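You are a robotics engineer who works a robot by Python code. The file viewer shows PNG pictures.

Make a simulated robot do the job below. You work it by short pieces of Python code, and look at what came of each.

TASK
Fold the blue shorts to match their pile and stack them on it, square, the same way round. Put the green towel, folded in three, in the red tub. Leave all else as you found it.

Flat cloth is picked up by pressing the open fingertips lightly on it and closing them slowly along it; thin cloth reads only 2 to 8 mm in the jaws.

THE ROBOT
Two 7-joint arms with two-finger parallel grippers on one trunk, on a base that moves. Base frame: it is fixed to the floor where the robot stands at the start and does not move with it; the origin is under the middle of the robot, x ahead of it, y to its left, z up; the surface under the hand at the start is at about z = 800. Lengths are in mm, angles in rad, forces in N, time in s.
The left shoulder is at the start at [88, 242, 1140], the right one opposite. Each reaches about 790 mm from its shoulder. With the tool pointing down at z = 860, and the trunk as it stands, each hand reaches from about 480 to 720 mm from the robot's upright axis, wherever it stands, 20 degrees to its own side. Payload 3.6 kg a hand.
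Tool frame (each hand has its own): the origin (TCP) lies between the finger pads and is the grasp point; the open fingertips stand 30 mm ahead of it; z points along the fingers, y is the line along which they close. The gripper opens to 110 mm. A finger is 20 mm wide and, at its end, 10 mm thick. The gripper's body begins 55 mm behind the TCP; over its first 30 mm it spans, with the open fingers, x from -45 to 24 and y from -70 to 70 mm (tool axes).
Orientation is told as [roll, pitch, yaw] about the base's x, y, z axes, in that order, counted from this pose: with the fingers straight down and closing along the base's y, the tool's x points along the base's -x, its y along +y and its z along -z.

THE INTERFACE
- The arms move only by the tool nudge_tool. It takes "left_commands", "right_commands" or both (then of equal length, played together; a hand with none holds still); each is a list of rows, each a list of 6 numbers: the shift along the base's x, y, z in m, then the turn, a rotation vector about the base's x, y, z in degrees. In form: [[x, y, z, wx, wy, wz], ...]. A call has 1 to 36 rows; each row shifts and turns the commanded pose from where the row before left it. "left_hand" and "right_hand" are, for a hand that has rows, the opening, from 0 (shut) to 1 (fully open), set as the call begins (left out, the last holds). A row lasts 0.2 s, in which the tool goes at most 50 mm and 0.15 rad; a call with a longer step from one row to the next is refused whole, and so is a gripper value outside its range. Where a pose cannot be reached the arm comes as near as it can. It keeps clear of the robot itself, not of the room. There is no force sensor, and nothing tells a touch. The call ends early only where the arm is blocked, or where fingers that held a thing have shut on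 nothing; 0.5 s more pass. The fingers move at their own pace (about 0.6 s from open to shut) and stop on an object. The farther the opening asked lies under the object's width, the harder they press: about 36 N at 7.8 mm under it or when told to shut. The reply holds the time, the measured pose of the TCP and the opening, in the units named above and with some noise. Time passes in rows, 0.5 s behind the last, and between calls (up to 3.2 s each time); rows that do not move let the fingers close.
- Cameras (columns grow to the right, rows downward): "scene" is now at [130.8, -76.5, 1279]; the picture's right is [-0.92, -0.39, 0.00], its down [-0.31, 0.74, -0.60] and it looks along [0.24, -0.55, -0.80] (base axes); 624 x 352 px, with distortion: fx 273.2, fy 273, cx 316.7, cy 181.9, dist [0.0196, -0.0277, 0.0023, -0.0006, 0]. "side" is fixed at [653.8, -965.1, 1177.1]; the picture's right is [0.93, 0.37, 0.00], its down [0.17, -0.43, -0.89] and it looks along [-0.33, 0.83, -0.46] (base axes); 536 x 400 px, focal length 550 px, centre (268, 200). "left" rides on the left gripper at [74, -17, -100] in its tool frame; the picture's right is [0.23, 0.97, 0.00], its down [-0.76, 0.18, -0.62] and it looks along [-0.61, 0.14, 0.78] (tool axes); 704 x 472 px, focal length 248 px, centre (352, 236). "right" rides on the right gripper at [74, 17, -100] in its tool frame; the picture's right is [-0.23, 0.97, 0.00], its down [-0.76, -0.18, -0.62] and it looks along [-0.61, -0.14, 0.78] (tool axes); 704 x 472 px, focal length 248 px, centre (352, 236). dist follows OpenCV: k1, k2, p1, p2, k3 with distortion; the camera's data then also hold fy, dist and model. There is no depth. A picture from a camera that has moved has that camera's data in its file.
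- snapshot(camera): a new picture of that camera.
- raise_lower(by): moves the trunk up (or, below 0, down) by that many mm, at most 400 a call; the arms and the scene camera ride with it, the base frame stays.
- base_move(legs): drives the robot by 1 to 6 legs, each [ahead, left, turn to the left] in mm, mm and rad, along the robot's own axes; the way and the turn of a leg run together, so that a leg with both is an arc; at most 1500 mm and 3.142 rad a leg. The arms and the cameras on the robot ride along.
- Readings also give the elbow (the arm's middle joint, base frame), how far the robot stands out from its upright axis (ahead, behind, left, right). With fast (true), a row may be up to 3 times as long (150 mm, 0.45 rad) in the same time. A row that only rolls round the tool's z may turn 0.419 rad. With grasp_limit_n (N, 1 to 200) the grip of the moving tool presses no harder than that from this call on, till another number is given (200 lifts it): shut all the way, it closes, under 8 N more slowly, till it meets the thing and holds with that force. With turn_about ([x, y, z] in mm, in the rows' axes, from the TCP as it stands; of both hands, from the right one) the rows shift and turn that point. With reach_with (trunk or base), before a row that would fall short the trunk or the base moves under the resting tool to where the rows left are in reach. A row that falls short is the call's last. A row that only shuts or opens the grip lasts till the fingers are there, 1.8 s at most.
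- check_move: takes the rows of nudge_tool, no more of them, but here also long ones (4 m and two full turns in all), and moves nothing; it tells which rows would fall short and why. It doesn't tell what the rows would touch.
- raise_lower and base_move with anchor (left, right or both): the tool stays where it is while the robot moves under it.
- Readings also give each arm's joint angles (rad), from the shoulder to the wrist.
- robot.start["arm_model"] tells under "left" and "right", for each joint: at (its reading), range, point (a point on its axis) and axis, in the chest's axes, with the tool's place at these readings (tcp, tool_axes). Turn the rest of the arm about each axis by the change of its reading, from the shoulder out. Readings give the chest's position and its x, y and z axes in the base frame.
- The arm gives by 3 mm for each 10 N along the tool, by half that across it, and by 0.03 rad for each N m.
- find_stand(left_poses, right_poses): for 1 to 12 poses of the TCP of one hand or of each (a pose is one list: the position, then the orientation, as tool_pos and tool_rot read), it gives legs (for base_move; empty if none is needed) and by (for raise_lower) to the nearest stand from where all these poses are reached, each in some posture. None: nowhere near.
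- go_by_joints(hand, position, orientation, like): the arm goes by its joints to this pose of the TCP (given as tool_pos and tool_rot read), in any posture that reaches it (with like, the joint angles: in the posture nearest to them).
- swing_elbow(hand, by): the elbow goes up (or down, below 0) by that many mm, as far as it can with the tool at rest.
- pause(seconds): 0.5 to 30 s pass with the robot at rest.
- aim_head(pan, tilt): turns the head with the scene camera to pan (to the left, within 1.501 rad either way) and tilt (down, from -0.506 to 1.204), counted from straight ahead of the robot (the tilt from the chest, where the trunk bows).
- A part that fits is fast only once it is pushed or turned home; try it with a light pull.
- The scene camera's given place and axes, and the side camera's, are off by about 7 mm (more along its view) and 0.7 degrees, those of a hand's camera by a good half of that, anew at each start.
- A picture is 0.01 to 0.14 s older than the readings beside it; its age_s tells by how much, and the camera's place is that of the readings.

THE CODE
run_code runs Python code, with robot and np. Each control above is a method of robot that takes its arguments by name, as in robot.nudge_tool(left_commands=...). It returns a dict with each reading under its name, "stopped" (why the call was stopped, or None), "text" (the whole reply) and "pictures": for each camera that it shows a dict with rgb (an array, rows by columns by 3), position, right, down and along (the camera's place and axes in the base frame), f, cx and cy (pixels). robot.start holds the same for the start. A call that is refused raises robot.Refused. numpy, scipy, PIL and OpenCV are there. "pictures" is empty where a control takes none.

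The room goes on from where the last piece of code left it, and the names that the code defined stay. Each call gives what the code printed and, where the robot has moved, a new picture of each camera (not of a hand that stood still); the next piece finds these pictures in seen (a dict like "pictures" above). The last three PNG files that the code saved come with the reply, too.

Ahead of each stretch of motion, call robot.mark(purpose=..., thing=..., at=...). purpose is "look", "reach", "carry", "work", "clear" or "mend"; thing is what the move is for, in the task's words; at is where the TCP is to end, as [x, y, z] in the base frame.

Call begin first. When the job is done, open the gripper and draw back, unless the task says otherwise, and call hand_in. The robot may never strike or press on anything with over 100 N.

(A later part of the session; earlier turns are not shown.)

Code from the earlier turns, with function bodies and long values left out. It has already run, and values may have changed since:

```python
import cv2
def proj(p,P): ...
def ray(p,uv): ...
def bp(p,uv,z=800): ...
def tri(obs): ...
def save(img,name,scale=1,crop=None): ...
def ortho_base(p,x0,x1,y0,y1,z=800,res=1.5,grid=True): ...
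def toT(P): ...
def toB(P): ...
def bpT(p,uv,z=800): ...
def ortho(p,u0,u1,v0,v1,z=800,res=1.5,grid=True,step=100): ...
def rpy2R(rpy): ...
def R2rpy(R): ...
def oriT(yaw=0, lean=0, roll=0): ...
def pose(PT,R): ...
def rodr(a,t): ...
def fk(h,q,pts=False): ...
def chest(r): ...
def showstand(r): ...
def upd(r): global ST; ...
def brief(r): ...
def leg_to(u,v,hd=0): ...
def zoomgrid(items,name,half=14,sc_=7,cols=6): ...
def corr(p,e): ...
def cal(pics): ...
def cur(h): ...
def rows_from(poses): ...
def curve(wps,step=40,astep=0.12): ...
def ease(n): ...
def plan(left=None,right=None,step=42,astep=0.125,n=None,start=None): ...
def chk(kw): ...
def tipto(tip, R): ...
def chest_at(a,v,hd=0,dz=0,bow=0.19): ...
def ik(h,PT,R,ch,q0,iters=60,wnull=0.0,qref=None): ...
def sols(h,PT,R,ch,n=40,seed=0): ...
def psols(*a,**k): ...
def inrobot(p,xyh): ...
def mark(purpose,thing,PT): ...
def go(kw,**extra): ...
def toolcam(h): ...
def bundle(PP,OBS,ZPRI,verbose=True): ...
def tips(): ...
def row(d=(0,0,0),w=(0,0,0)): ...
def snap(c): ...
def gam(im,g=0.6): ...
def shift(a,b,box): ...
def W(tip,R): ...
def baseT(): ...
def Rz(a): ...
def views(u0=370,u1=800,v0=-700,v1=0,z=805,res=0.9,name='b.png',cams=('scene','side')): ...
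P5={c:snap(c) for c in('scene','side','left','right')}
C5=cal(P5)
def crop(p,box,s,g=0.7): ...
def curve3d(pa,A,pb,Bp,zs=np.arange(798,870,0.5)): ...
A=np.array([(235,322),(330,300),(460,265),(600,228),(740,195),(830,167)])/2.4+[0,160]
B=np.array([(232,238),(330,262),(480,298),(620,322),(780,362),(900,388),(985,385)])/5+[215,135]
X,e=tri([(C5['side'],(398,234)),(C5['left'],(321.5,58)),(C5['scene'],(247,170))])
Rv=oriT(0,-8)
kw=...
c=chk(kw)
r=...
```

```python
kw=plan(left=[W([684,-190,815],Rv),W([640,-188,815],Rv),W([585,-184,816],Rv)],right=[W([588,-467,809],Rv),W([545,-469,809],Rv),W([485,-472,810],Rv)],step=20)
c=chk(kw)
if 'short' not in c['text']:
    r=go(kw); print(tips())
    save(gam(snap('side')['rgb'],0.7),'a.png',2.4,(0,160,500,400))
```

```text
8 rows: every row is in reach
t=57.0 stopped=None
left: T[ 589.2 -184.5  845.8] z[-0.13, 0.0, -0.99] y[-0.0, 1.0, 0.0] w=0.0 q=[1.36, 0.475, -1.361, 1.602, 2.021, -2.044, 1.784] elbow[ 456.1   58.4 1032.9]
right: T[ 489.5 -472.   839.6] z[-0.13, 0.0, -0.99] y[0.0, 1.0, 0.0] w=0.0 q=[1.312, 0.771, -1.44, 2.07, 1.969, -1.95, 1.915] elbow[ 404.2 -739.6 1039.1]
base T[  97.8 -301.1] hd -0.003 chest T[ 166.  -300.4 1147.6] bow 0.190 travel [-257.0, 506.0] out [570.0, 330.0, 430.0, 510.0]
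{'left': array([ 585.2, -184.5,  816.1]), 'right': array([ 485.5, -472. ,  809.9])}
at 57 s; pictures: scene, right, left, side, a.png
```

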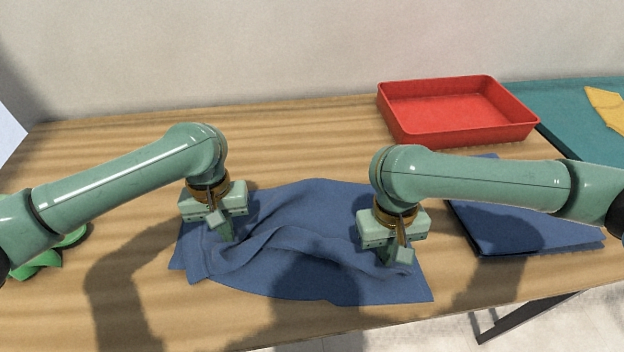

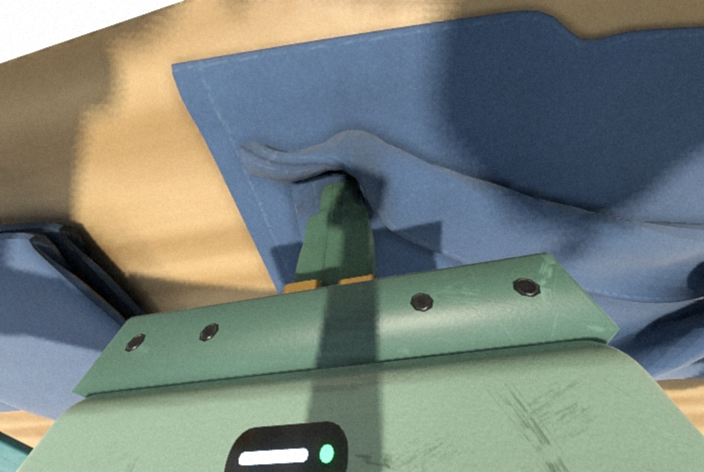

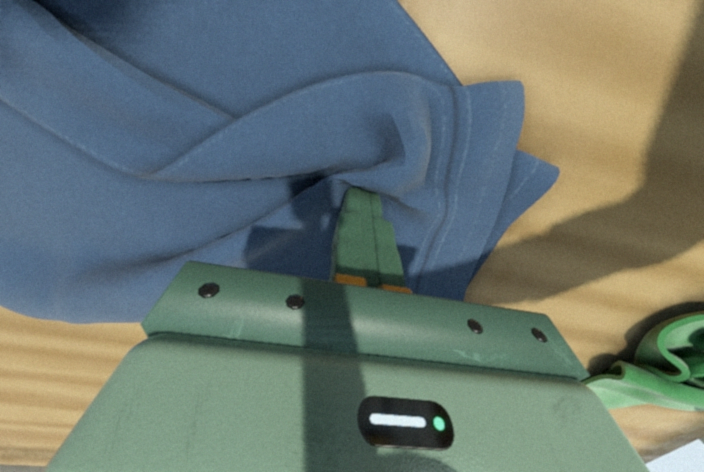

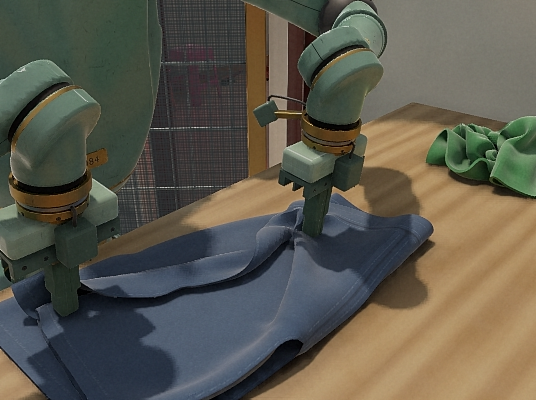

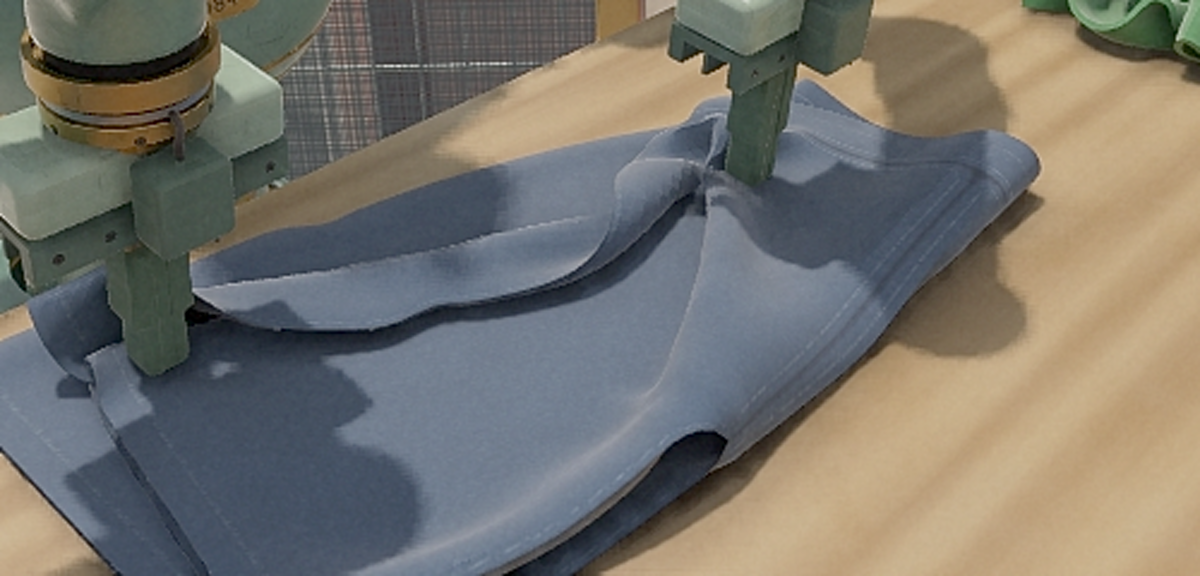

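```python
P6={c:snap(c) for c in('scene','side','left','right')};C6=cal(P6)
ims=[ortho(C6[c],370,780,-600,-20,z=810,res=0.9,step=50) for c in('scene','side','left','right')]
save(gam(np.vstack([np.hstack(ims[:2]),np.hstack(ims[2:])]),0.8),'a.png')
```

```text
at 57 s; pictures: a.png
```

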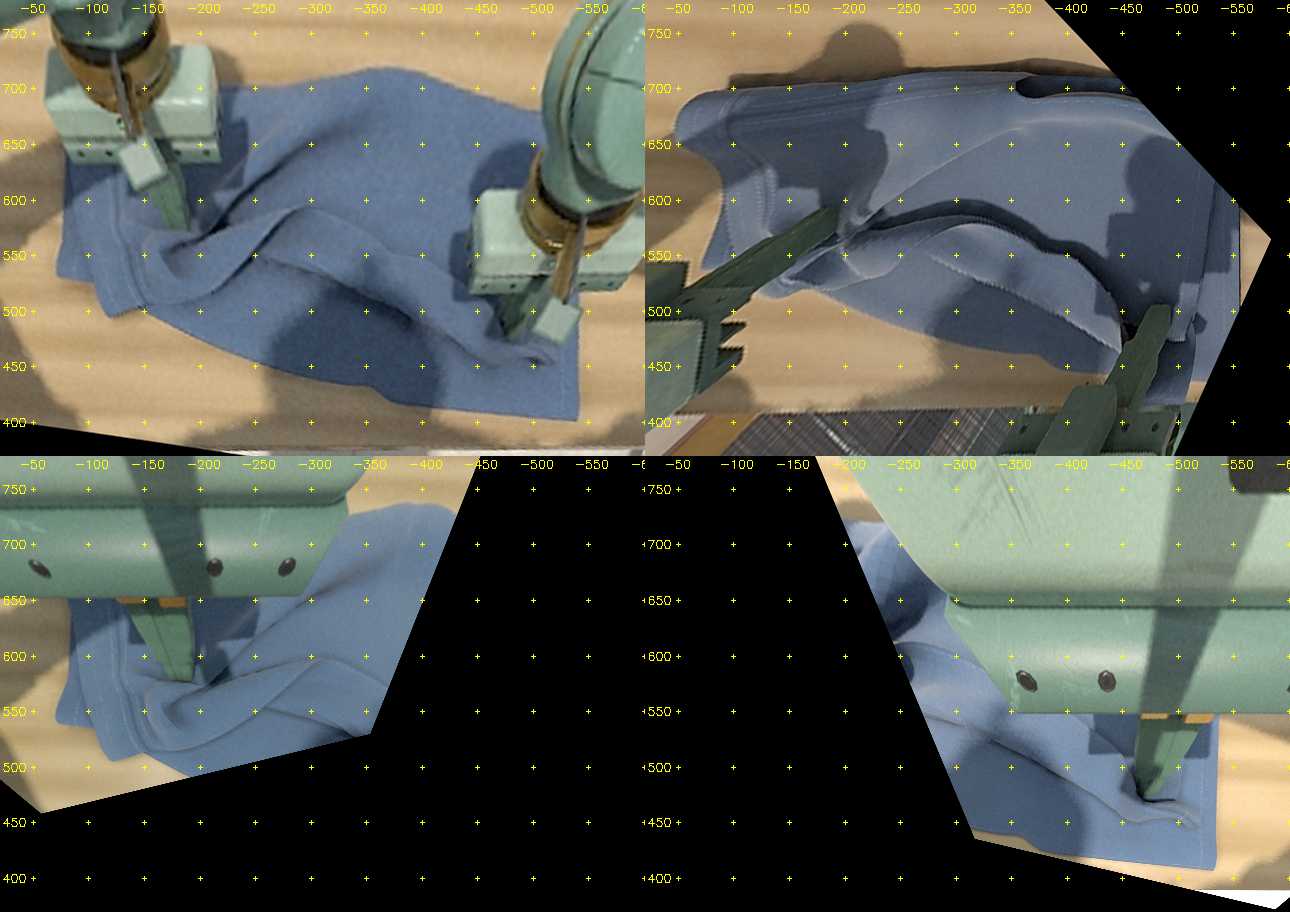

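```python
kw=plan(left=[W([598,-212,836],Rv),W([602,-268,824],Rv),W([540,-288,819],Rv),W([462,-305,821],Rv)],
        right=[W([455,-478,812],Rv),W([425,-490,814],Rv),W([402,-503,818],Rv)],step=26)
c=chk(kw)
if 'short' not in c['text']:
    r=go(kw); print(tips())
    P6={c:snap(c) for c in('scene','side','left','right')};C6=cal(P6)
    ims=[ortho(C6[c],370,780,-600,-20,z=810,res=0.9,step=50) for c in('scene','side')]
    save(gam(np.hstack(ims[:2]),0.8),'a.png')
```

```text
11 rows: every row is in reach
t=59.7 stopped=None
left: T[ 466.3 -304.4  851.1] z[-0.14, -0.0, -0.99] y[-0.0, 1.0, -0.0] w=0.0 q=[1.389, 0.236, -1.527, 1.857, 2.005, -1.983, 2.267] elbow[ 474.8  -14.9 1030. ]
right: T[ 405.7 -502.7  848.2] z[-0.14, 0.0, -0.99] y[-0.0, 1.0, 0.0] w=0.0 q=[1.276, 0.97, -1.489, 2.398, 1.911, -1.915, 2.032] elbow[ 361.8 -783.1 1050. ]
base T[  97.8 -301.1] hd -0.003 chest T[ 165.6 -300.6 1147.8] bow 0.189 travel [-257.0, 506.0] out [460.0, 330.0, 340.0, 550.0]
{'left': array([ 462.1, -304.5,  821.4]), 'right': array([ 401.5, -502.6,  818.5])}
at 60 s; pictures: scene, right, left, side, a.png
```

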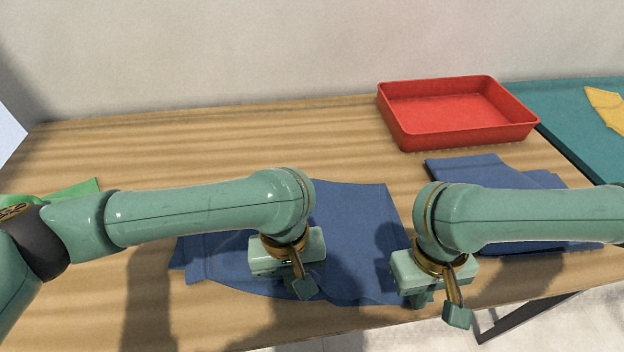

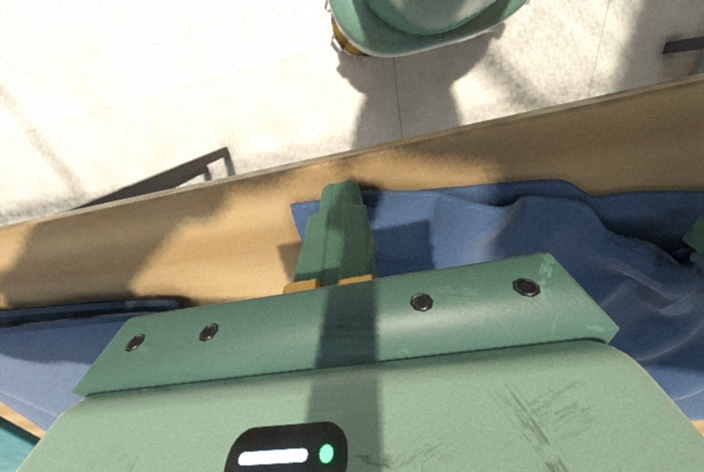

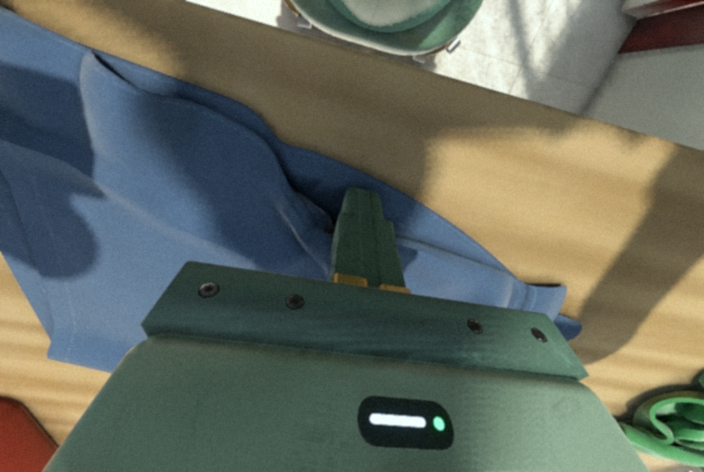

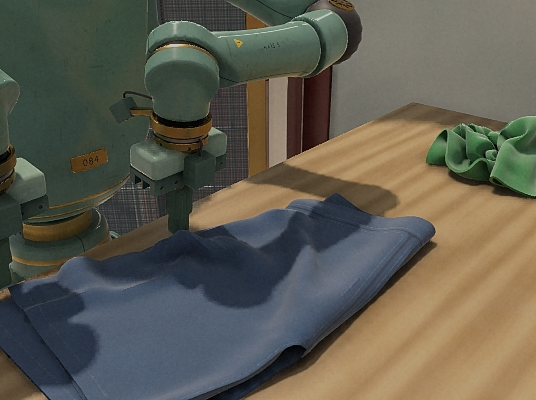

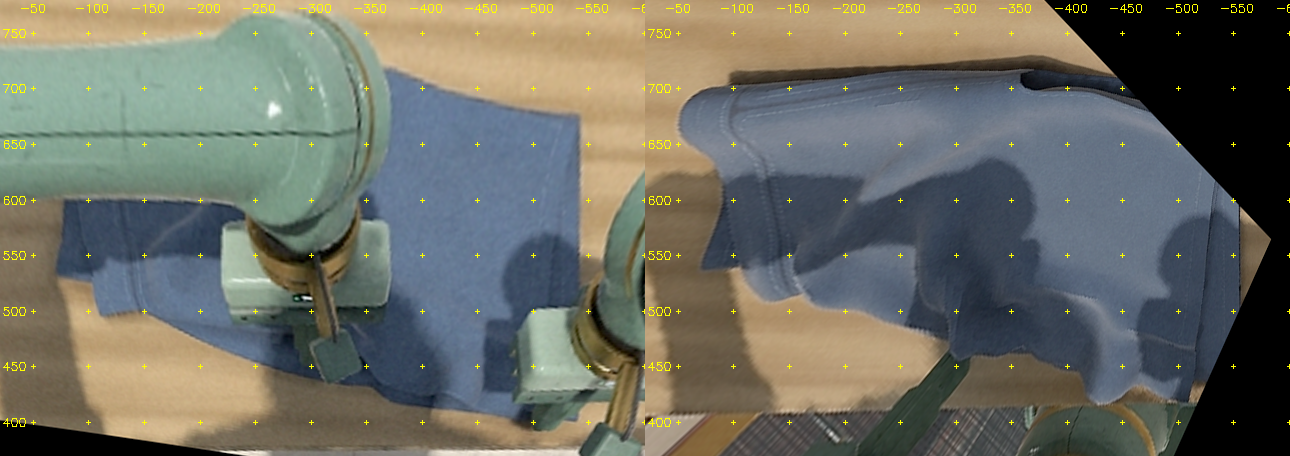

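```python
R0_=oriT(0,0)
mark('reach','blue shorts: top corners, to pull them straight',tipto([520,-120,812],R0_))
kw=plan(left=[W([470,-290,865],Rv),W([545,-115,900],oriT(0,5))],right=[W([410,-508,850],Rv),W([460,-530,895],oriT(0,5))],step=40)
c=chk(kw)
if 'short' not in c['text']:
    r=go(kw,left_hand=0.42,right_hand=0.42); print(tips())
    P7={c:snap(c) for c in('scene','side','left','right')};C7=cal(P7)
    ims=[ortho(C7[c],370,780,-600,-20,z=807,res=0.9,step=50) for c in('scene','side','left','right')]
    save(gam(np.vstack([np.hstack(ims[:2]),np.hstack(ims[2:])]),0.8),'a.png')
    save(gam(P7['side']['rgb'],0.7),'b.png',2.4,(0,160,500,400))
```

```text
8 rows: every row is in reach
t=62.1 stopped=None
left: T[ 542.5 -115.4  929.8] z[0.08, -0.01, -1.0] y[0.01, 1.0, -0.0] w=46.2 q=[1.478, 0.822, -1.318, 2.119, 2.047, -2.065, 1.948] elbow[ 412.7  150.  1081.9]
right: T[ 457.6 -530.9  925. ] z[0.09, -0.0, -1.0] y[0.0, 1.0, -0.0] w=46.2 q=[1.477, 1.082, -1.377, 2.454, 2.007, -1.981, 2.0] elbow[ 349.6 -804.6 1097. ]
base T[  97.8 -301.1] hd -0.003 chest T[ 166.2 -300.4 1146. ] bow 0.191 travel [-257.0, 506.0] out [480.0, 330.0, 520.0, 570.0]
{'left': array([ 544.9, -115.6,  899.9]), 'right': array([ 460.1, -531. ,  895.1])}
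at 62 s; pictures: scene, right, left, side, a.png, b.png
```

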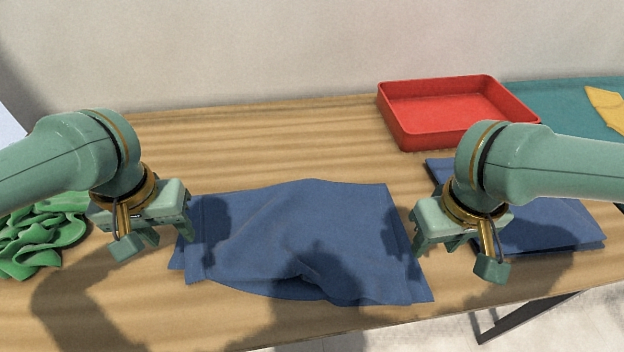

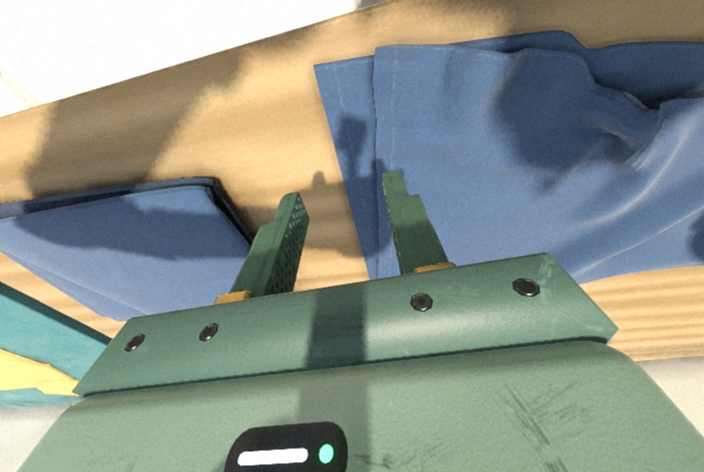

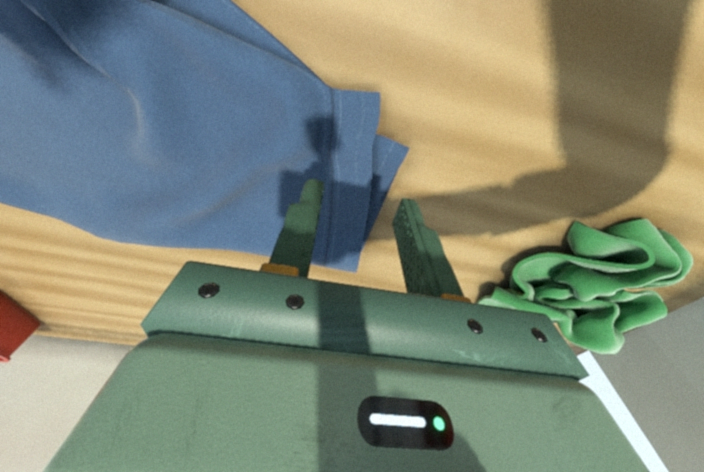

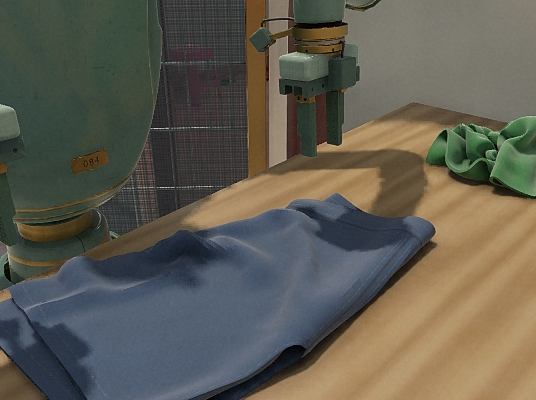

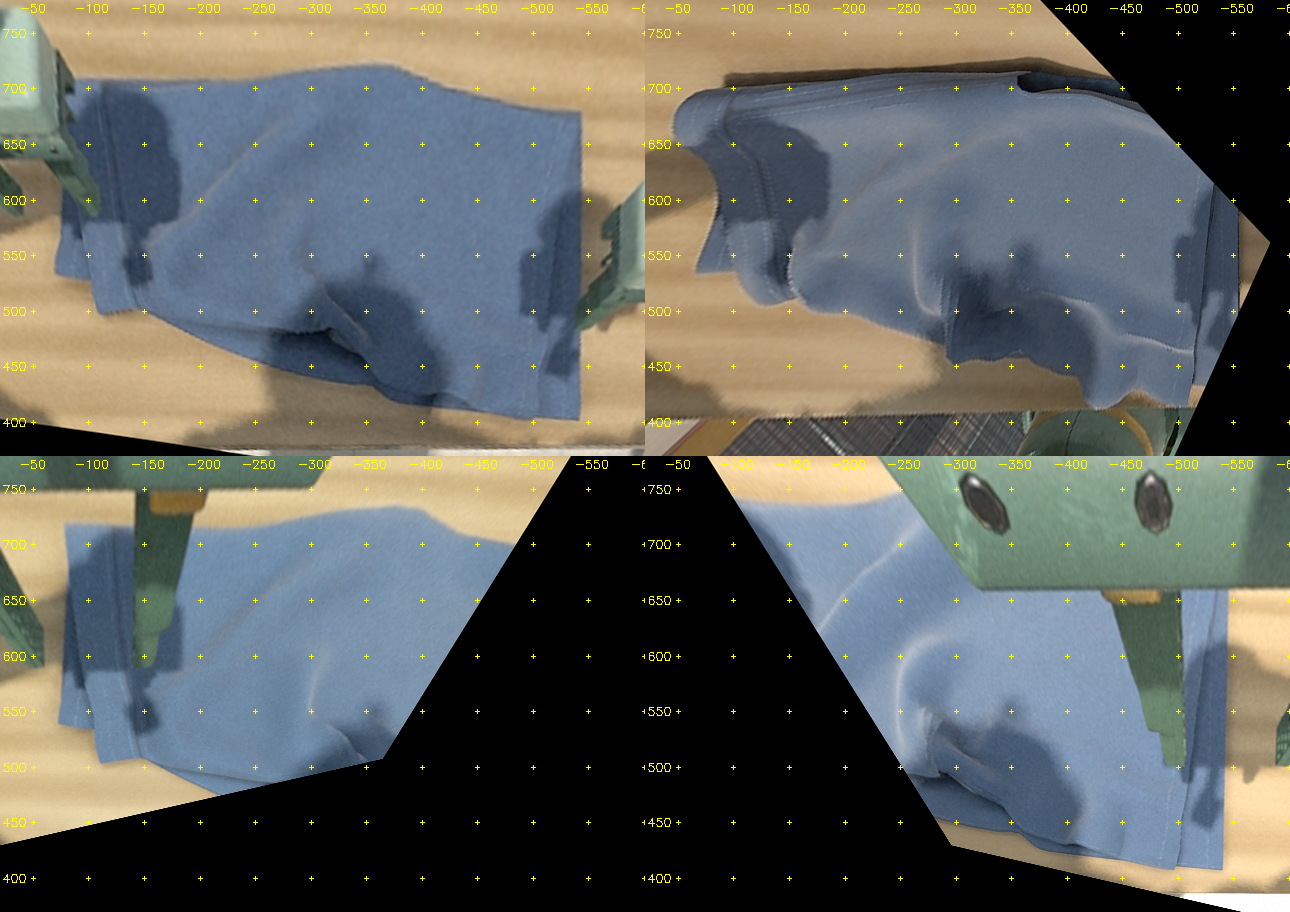

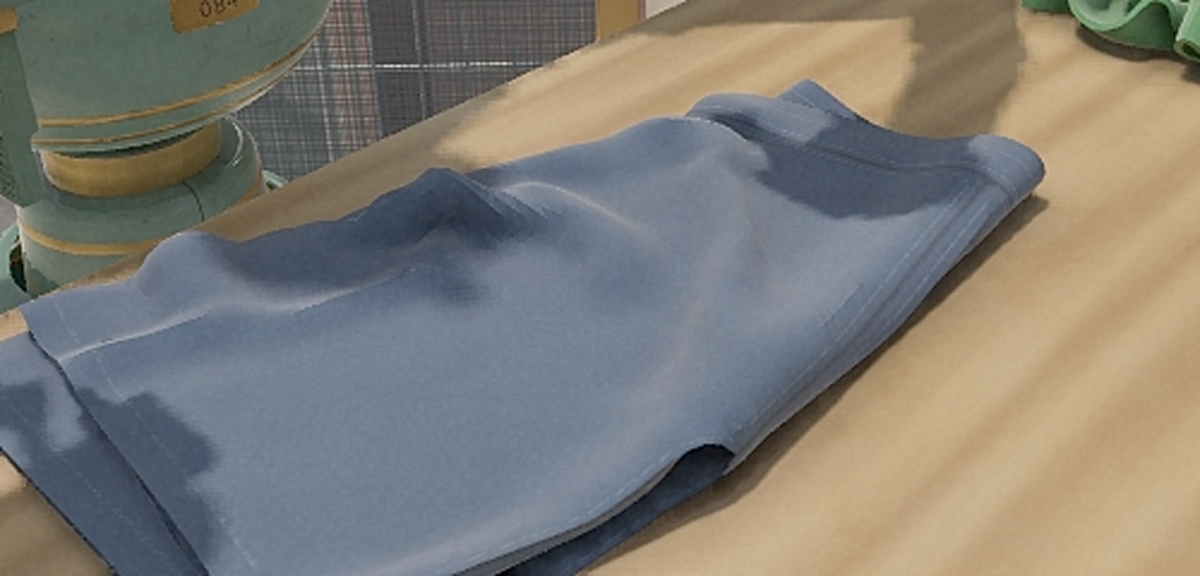

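```python
mark('mend','blue shorts: smooth the top layer out to the corners',tipto([420,-523,804],R0_))
CMD={'left':np.array([517,-123,806.]),'right':np.array([421,-479,803.])}
kw=plan(left=[W(CMD['left']+[2,0,25],R0_),W(CMD['left'],R0_)],right=[W(CMD['right']+[3,-3,25],R0_),W(CMD['right'],R0_)],step=30)
r=go(kw,left_hand=0,right_hand=0); t=tips(); print({h:t[h]-CMD[h] for h in t})
```

```text
t=63.8 stopped=None
left: T[ 516.8 -123.1  837.1] z[0.0, 0.0, -1.0] y[-0.0, 1.0, 0.0] w=0.0 q=[1.26, 0.789, -1.379, 2.077, 1.806, -1.936, 1.883] elbow[ 399.8  141.6 1029.9]
right: T[ 421.4 -478.   833.4] z[0.0, 0.0, -1.0] y[-0.01, 1.0, 0.0] w=0.0 q=[1.223, 0.878, -1.497, 2.4, 1.714, -1.932, 2.122] elbow[ 375.2 -764.4 1028.9]
base T[  97.8 -301.1] hd -0.003 chest T[ 165.6 -300.4 1147.2] bow 0.190 travel [-257.0, 506.0] out [470.0, 330.0, 510.0, 530.0]
{'left': array([-0. , -0.1,  1.1]), 'right': array([0.5, 1. , 0.4])}
at 64 s; pictures: scene, right, left, side
```

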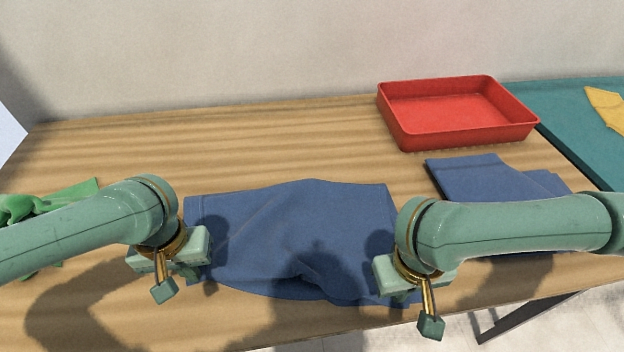

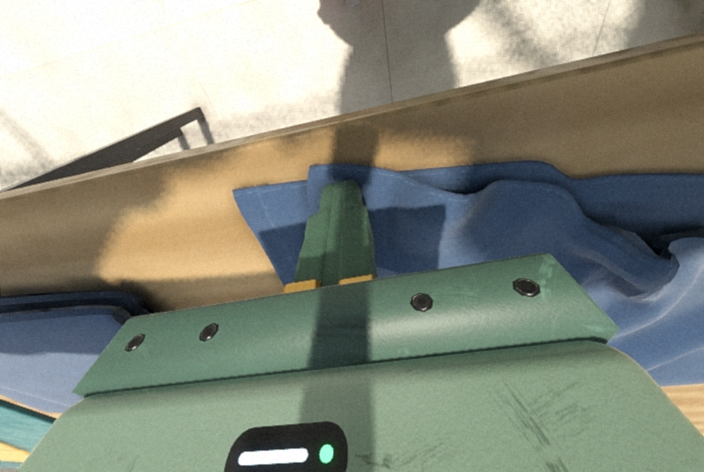

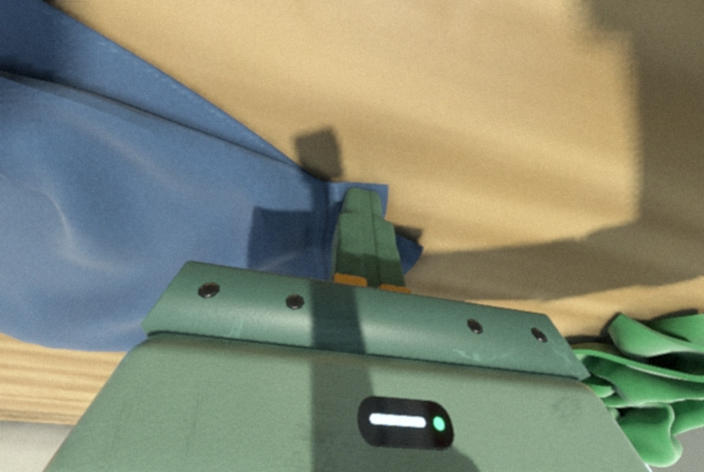

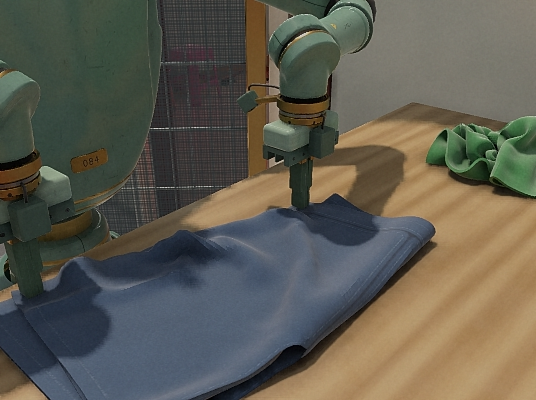

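```python
kw={'left_commands':[row((0,4,0)),row((3,10,0)),row((7,10,0.5)),row((9,8,0.7)),row((8,5,0.5))],
    'right_commands':[row((0,-4,-1.2)),row((0,-11,0)),row((1,-12,0)),row((1,-11,0)),row((1,-7,0))]}
r=go(kw); print(tips())
def quad(u0=370,u1=780,v0=-600,v1=-20,z=807,res=0.9,cams=('scene','side','left','right'),name='a.png'):
    Pq={c:snap(c) for c in cams};C=cal(Pq)
    ims=[ortho(C[c],u0,u1,v0,v1,z=z,res=res,step=50) for c in cams]
    if len(ims)==3: ims.append(ims[0]*0)
    im=np.vstack([np.hstack(ims[:2]),np.hstack(ims[2:])]) if len(ims)==4 else np.hstack(ims)
    save(gam(im,0.8),name); return C
C=quad()
```

```text
t=65.2 stopped=None
left: T[542.8 -87.3 838. ] z[0.0, -0.0, -1.0] y[-0.0, 1.0, -0.0] w=0.0 q=[1.229, 0.85, -1.3, 1.99, 1.822, -1.922, 1.714] elbow[ 385.5  156.9 1033. ]
right: T[ 423.7 -522.6  833. ] z[0.0, 0.0, -1.0] y[-0.01, 1.0, 0.0] w=0.0 q=[1.183, 1.047, -1.452, 2.417, 1.676, -1.847, 1.936] elbow[ 336.6 -798.8 1045. ]
base T[  97.8 -301.1] hd -0.003 chest T[ 165.2 -300.3 1147.7] bow 0.189 travel [-257.0, 506.0] out [500.0, 330.0, 530.0, 560.0]
{'left': array([542.8, -87.4, 808. ]), 'right': array([ 423.8, -522.5,  803. ])}
at 65 s; pictures: scene, right, left, side, a.png
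```

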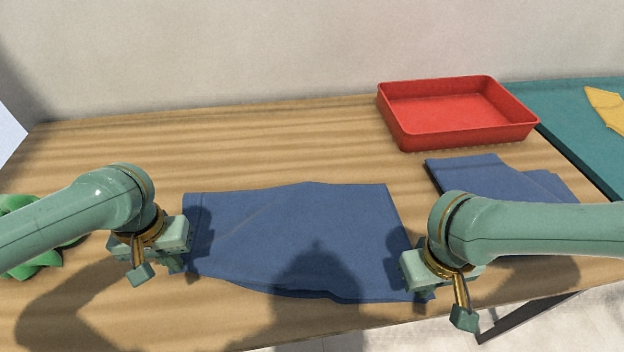

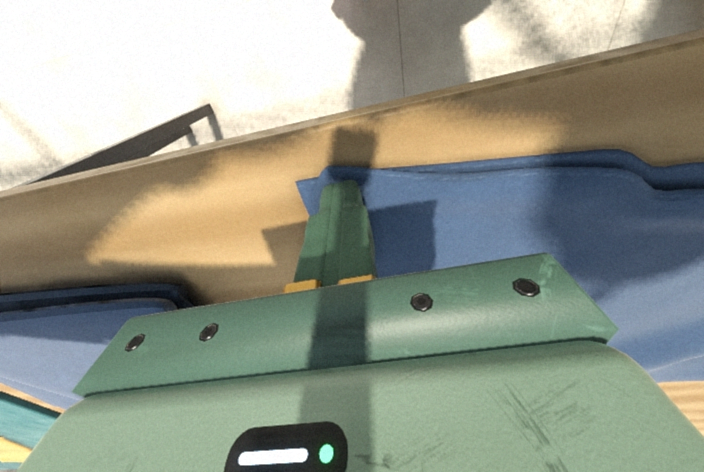

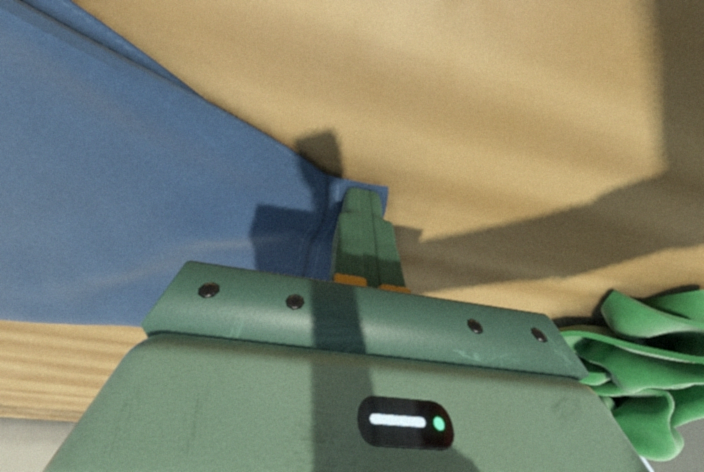

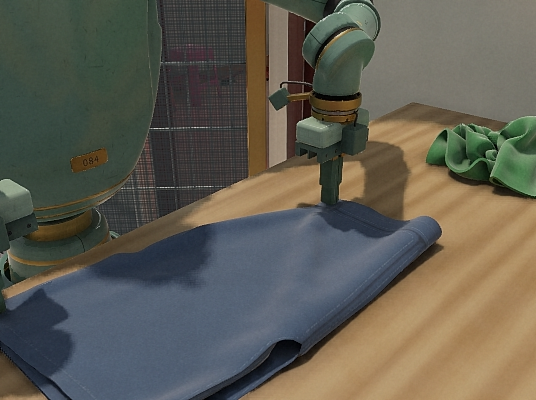

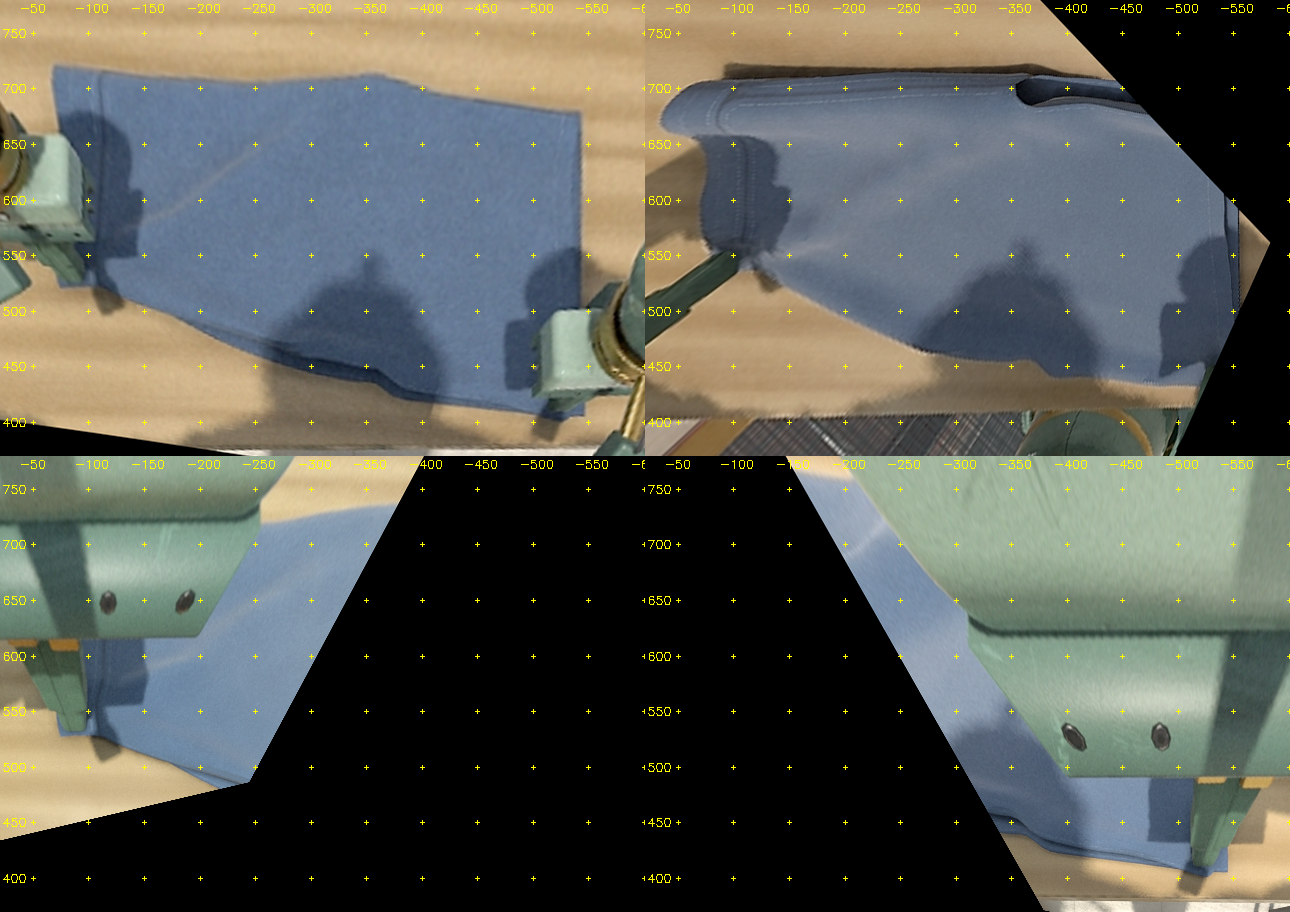

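```python
Rg=oriT(0,0,-3)
mark('reach','blue shorts, waistband',tipto([605,-97,802],Rg))
kw=plan(left=[W([543,-82,845],R0_),W([545,20,930],oriT(0,10))],right=[W([425,-520,845],R0_),W([500,-400,900],R0_)],step=45)
c=chk(kw); r=go(kw,right_hand=62/110,left_hand=0.5)
r=robot.base_move(legs=[leg_to(135,-245,0)]); brief(r)
kw=plan(right=[W([607,-110,875],Rg)],step=45); c=chk(kw)
if 'short' not in c['text']:
    r=go(kw); print(tips()); C=quad(cams=('scene','side','left','right'))
```

```text
6 rows: every row is in reach
t=67.0 stopped=None
left: T[540.8  20.8 958.7] z[0.18, 0.0, -0.98] y[0.0, 1.0, 0.0] w=54.8 q=[1.398, 1.243, -1.15, 2.176, 2.009, -1.943, 1.529] elbow[ 308.2  227.1 1108.2]
right: T[ 500.6 -400.6  928.9] z[-0.01, 0.0, -1.0] y[0.0, 1.0, 0.0] w=62.1 q=[1.567, 0.565, -1.447, 2.107, 2.138, -2.054, 2.213] elbow[ 457.8 -685.5 1091.1]
base T[  97.8 -301.1] hd -0.003 chest T[ 165.7 -300.9 1147.8] bow 0.189 travel [-257.0, 506.0] out [480.0, 330.0, 600.0, 450.0]
t=68.5 stopped=None
left: T[577.3  77.9 958.3] z[0.17, 0.01, -0.98] y[-0.0, 1.0, 0.0] w=54.8 q=[1.398, 1.243, -1.15, 2.178, 2.011, -1.944, 1.532] elbow[ 345.   283.5 1107.9]
right: T[ 538.4 -343.7  928.7] z[-0.01, 0.0, -1.0] y[-0.0, 1.0, 0.0] w=62.1 q=[1.566, 0.567, -1.447, 2.107, 2.136, -2.054, 2.213] elbow[ 495.8 -630.  1090.9]
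base T[ 135.5 -239.5] hd 0.002 chest T[ 203.4 -244.1 1147.8] bow 0.190 travel [-258.0, 505.0] out [480.0, 310.0, 600.0, 450.0]
7 rows: every row is in reach
t=70.3 stopped=None
left: T[577.1  77.4 958.8] z[0.18, 0.01, -0.98] y[-0.0, 1.0, 0.0] w=54.8 q=[1.4, 1.243, -1.15, 2.178, 2.012, -1.944, 1.532] elbow[ 345.   283.5 1107.9]
right: T[ 606.4 -109.2  905.3] z[-0.0, -0.06, -1.0] y[-0.0, 1.0, -0.06] w=62.1 q=[1.557, -0.286, -1.457, 1.054, 2.0, -2.063, 2.016] elbow[ 508.  -371.7 1084.9]
base T[ 135.5 -239.5] hd 0.002 chest T[ 203.2 -244.5 1147.4] bow 0.190 travel [-258.0, 505.0] out [540.0, 310.0, 600.0, 310.0]
{'left': array([582.4,  77.6, 929.3]), 'right': array([ 606.3, -110.9,  875.3])}
at 70 s; pictures: scene, right, left, side, a.png
```

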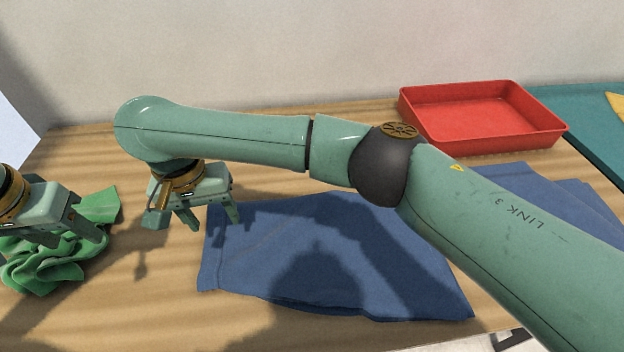

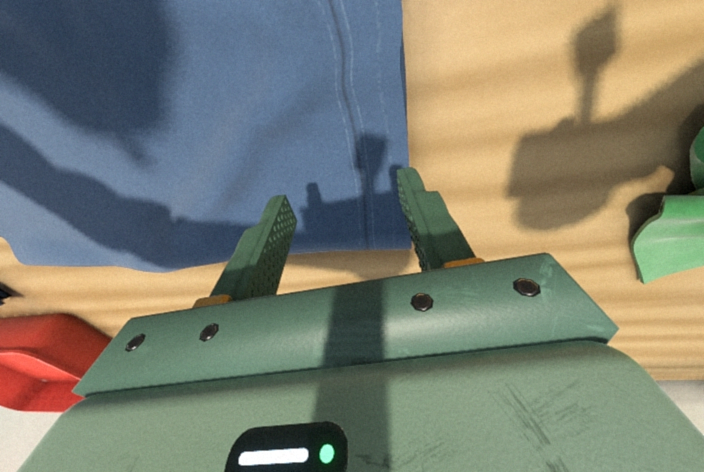

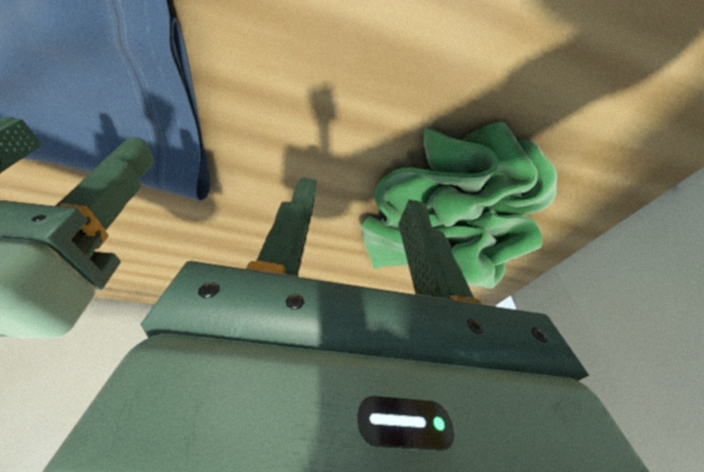

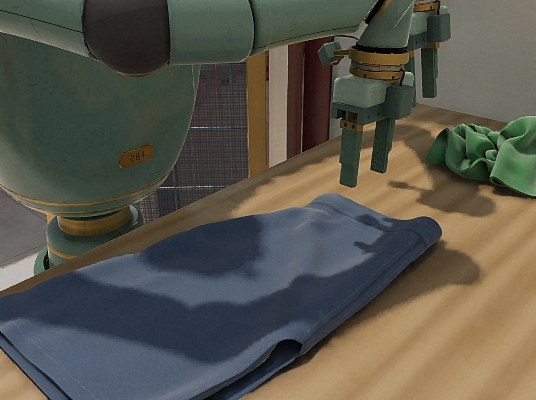

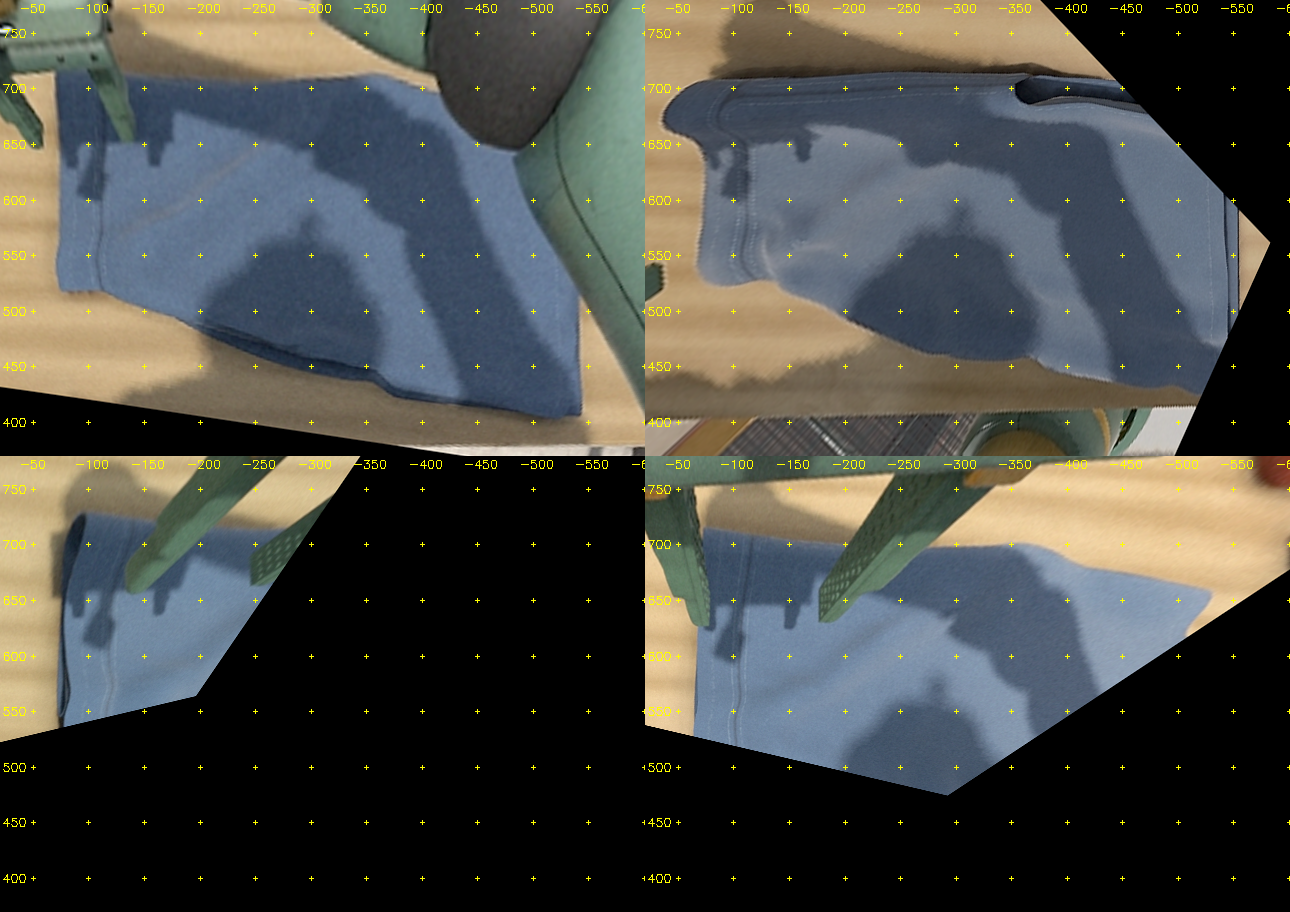

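```python
cm=np.array([603,-94,798.])
kw=plan(right=[W(cm+[0,0,25],Rg),W(cm,Rg)],step=28)
r=go(kw); print(tips()['right']-cm)
```

```text
t=71.3 stopped=None
left: T[576.6  77.1 959.1] z[0.18, 0.01, -0.98] y[-0.0, 1.0, 0.0] w=54.8 q=[1.398, 1.243, -1.15, 2.178, 2.011, -1.944, 1.532] elbow[ 345.   283.5 1107.9]
right: T[603.2 -92.  830.8] z[0.0, -0.05, -1.0] y[0.0, 1.0, -0.05] w=61.8 q=[1.407, -0.372, -1.503, 0.878, 1.775, -1.885, 1.854] elbow[ 485.7 -346.5 1045.8]
base T[ 135.5 -239.5] hd 0.002 chest T[ 202.6 -244.6 1147.7] bow 0.189 travel [-258.0, 505.0] out [530.0, 310.0, 600.0, 310.0]
[0.3 0.6 2.8]
at 71 s; pictures: scene, right, side
```

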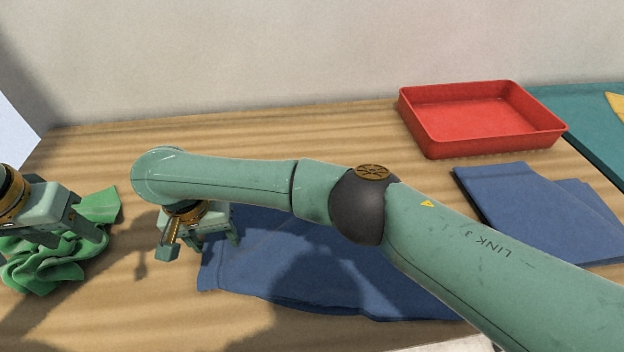

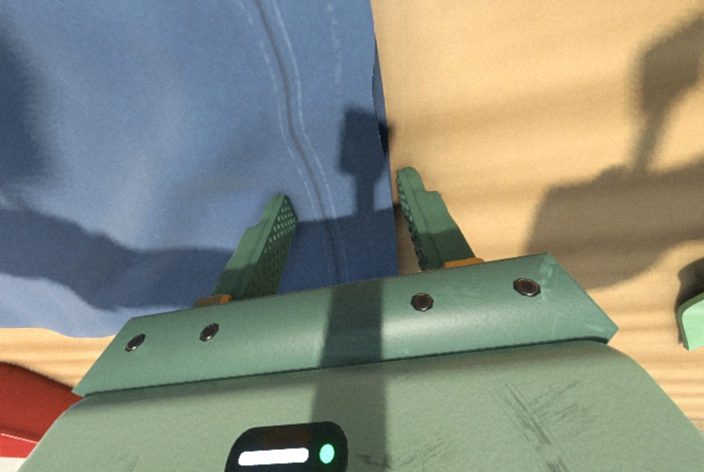

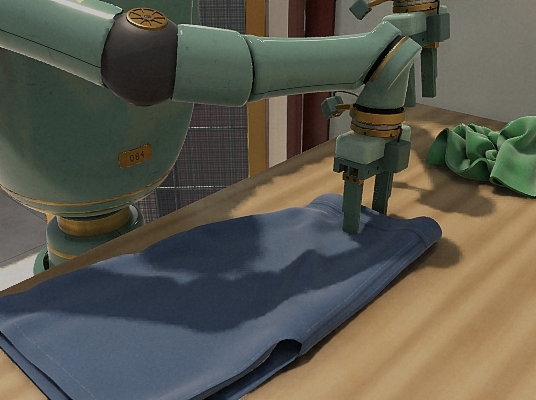

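```python
mark('work','blue shorts: fold the waist over to the hem',tipto([603,-557,828],oriT(0,0,40)))
r=go({'right_commands':[row((0,-13,0)),row((0,-9,0)),row((0,-3,0)),row(),row()]},right_hand=0,grasp_limit_n=36); print(tips())
save(np.hstack([crop(snap('side'),(290,150,460,290),4),crop(snap('left'),(40,60,210,200),4)]),'a.png')
```

```text
t=72.8 stopped=None
left: T[576.8  77.4 958.9] z[0.18, 0.01, -0.98] y[-0.0, 1.0, 0.0] w=54.8 q=[1.4, 1.243, -1.15, 2.178, 2.011, -1.944, 1.532] elbow[ 345.   283.5 1107.9]
right: T[ 602.8 -115.4  832.2] z[0.0, -0.04, -1.0] y[0.0, 1.0, -0.04] w=10.8 q=[1.407, -0.265, -1.508, 1.037, 1.798, -1.909, 1.913] elbow[ 498.2 -377.3 1040.9]
base T[ 135.5 -239.5] hd 0.002 chest T[ 202.8 -244.4 1147.5] bow 0.189 travel [-258.0, 505.0] out [530.0, 310.0, 600.0, 310.0]
{'left': array([582. ,  77.6, 929.4]), 'right': array([ 602.9, -116.6,  802.2])}
at 73 s; pictures: scene, right, side, a.png
```

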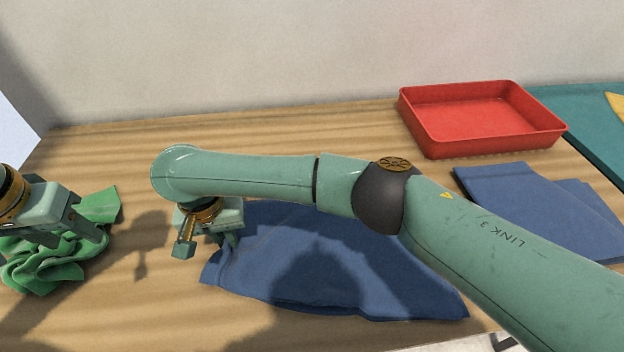

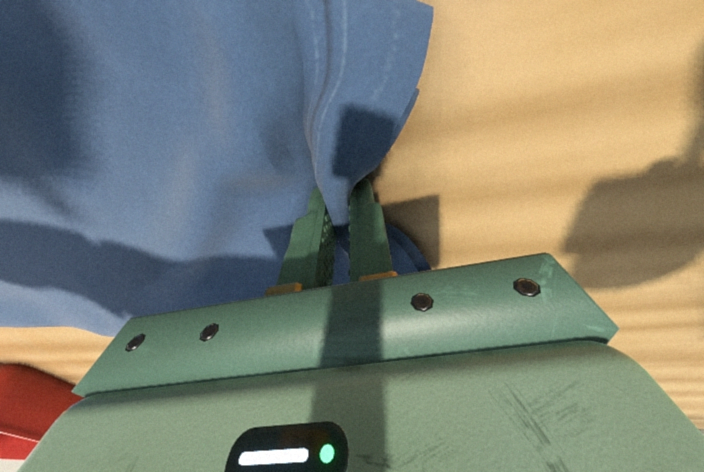

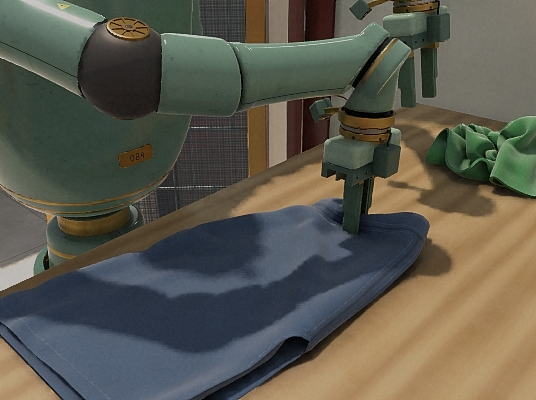

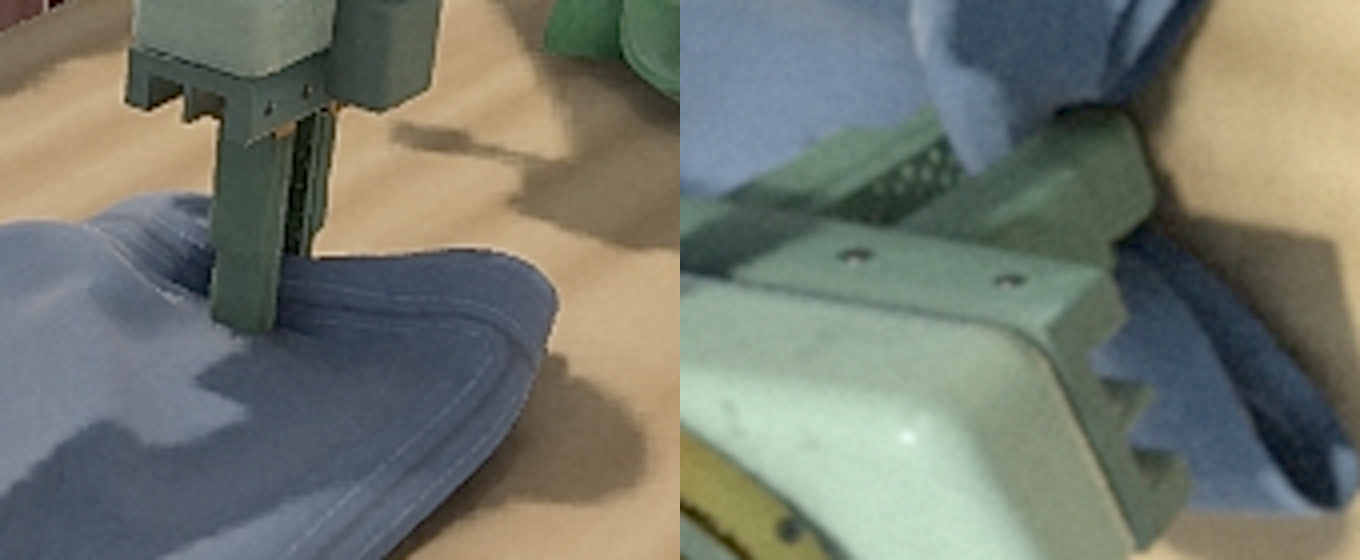

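```python
print(bpT(cal({'scene':snap('scene')})['scene'],[(469,317)],804))
u=603
kw=plan(right=[W([u,-158,862],oriT(0,0,2)),W([u,-238,940],oriT(0,0,10)),W([u,-328,998],oriT(0,0,20)),W([u,-398,955],oriT(0,0,28)),W([u,-465,892],oriT(0,0,36))],step=34)
c=chk(kw)
if 'short' not in c['text']:
    r=go(kw); print(tips()); C=quad(v0=-700,v1=-120,z=810,cams=('scene','side'))
```

```text
[[ 406.7 -533.8  804. ]]
16 rows: every row is in reach
t=76.4 stopped=None
left: T[577.1  77.2 958.8] z[0.18, 0.01, -0.98] y[-0.0, 1.0, 0.0] w=54.8 q=[1.396, 1.243, -1.15, 2.176, 2.009, -1.943, 1.531] elbow[ 344.2  283.4 1108.1]
right: T[ 603.4 -485.1  910.7] z[-0.0, 0.58, -0.81] y[0.0, 0.81, 0.58] w=10.3 q=[0.979, 1.051, -0.826, 1.864, 2.208, -1.588, 1.091] elbow[ 358.7 -746.8 1033.8]
base T[ 135.5 -239.5] hd 0.002 chest T[ 202.9 -244.6 1148.1] bow 0.189 travel [-258.0, 505.0] out [530.0, 310.0, 600.0, 580.0]
{'left': array([582.4,  77.4, 929.3]), 'right': array([ 603.3, -467.6,  886.3])}
at 77 s; pictures: scene, right, side, a.png
```

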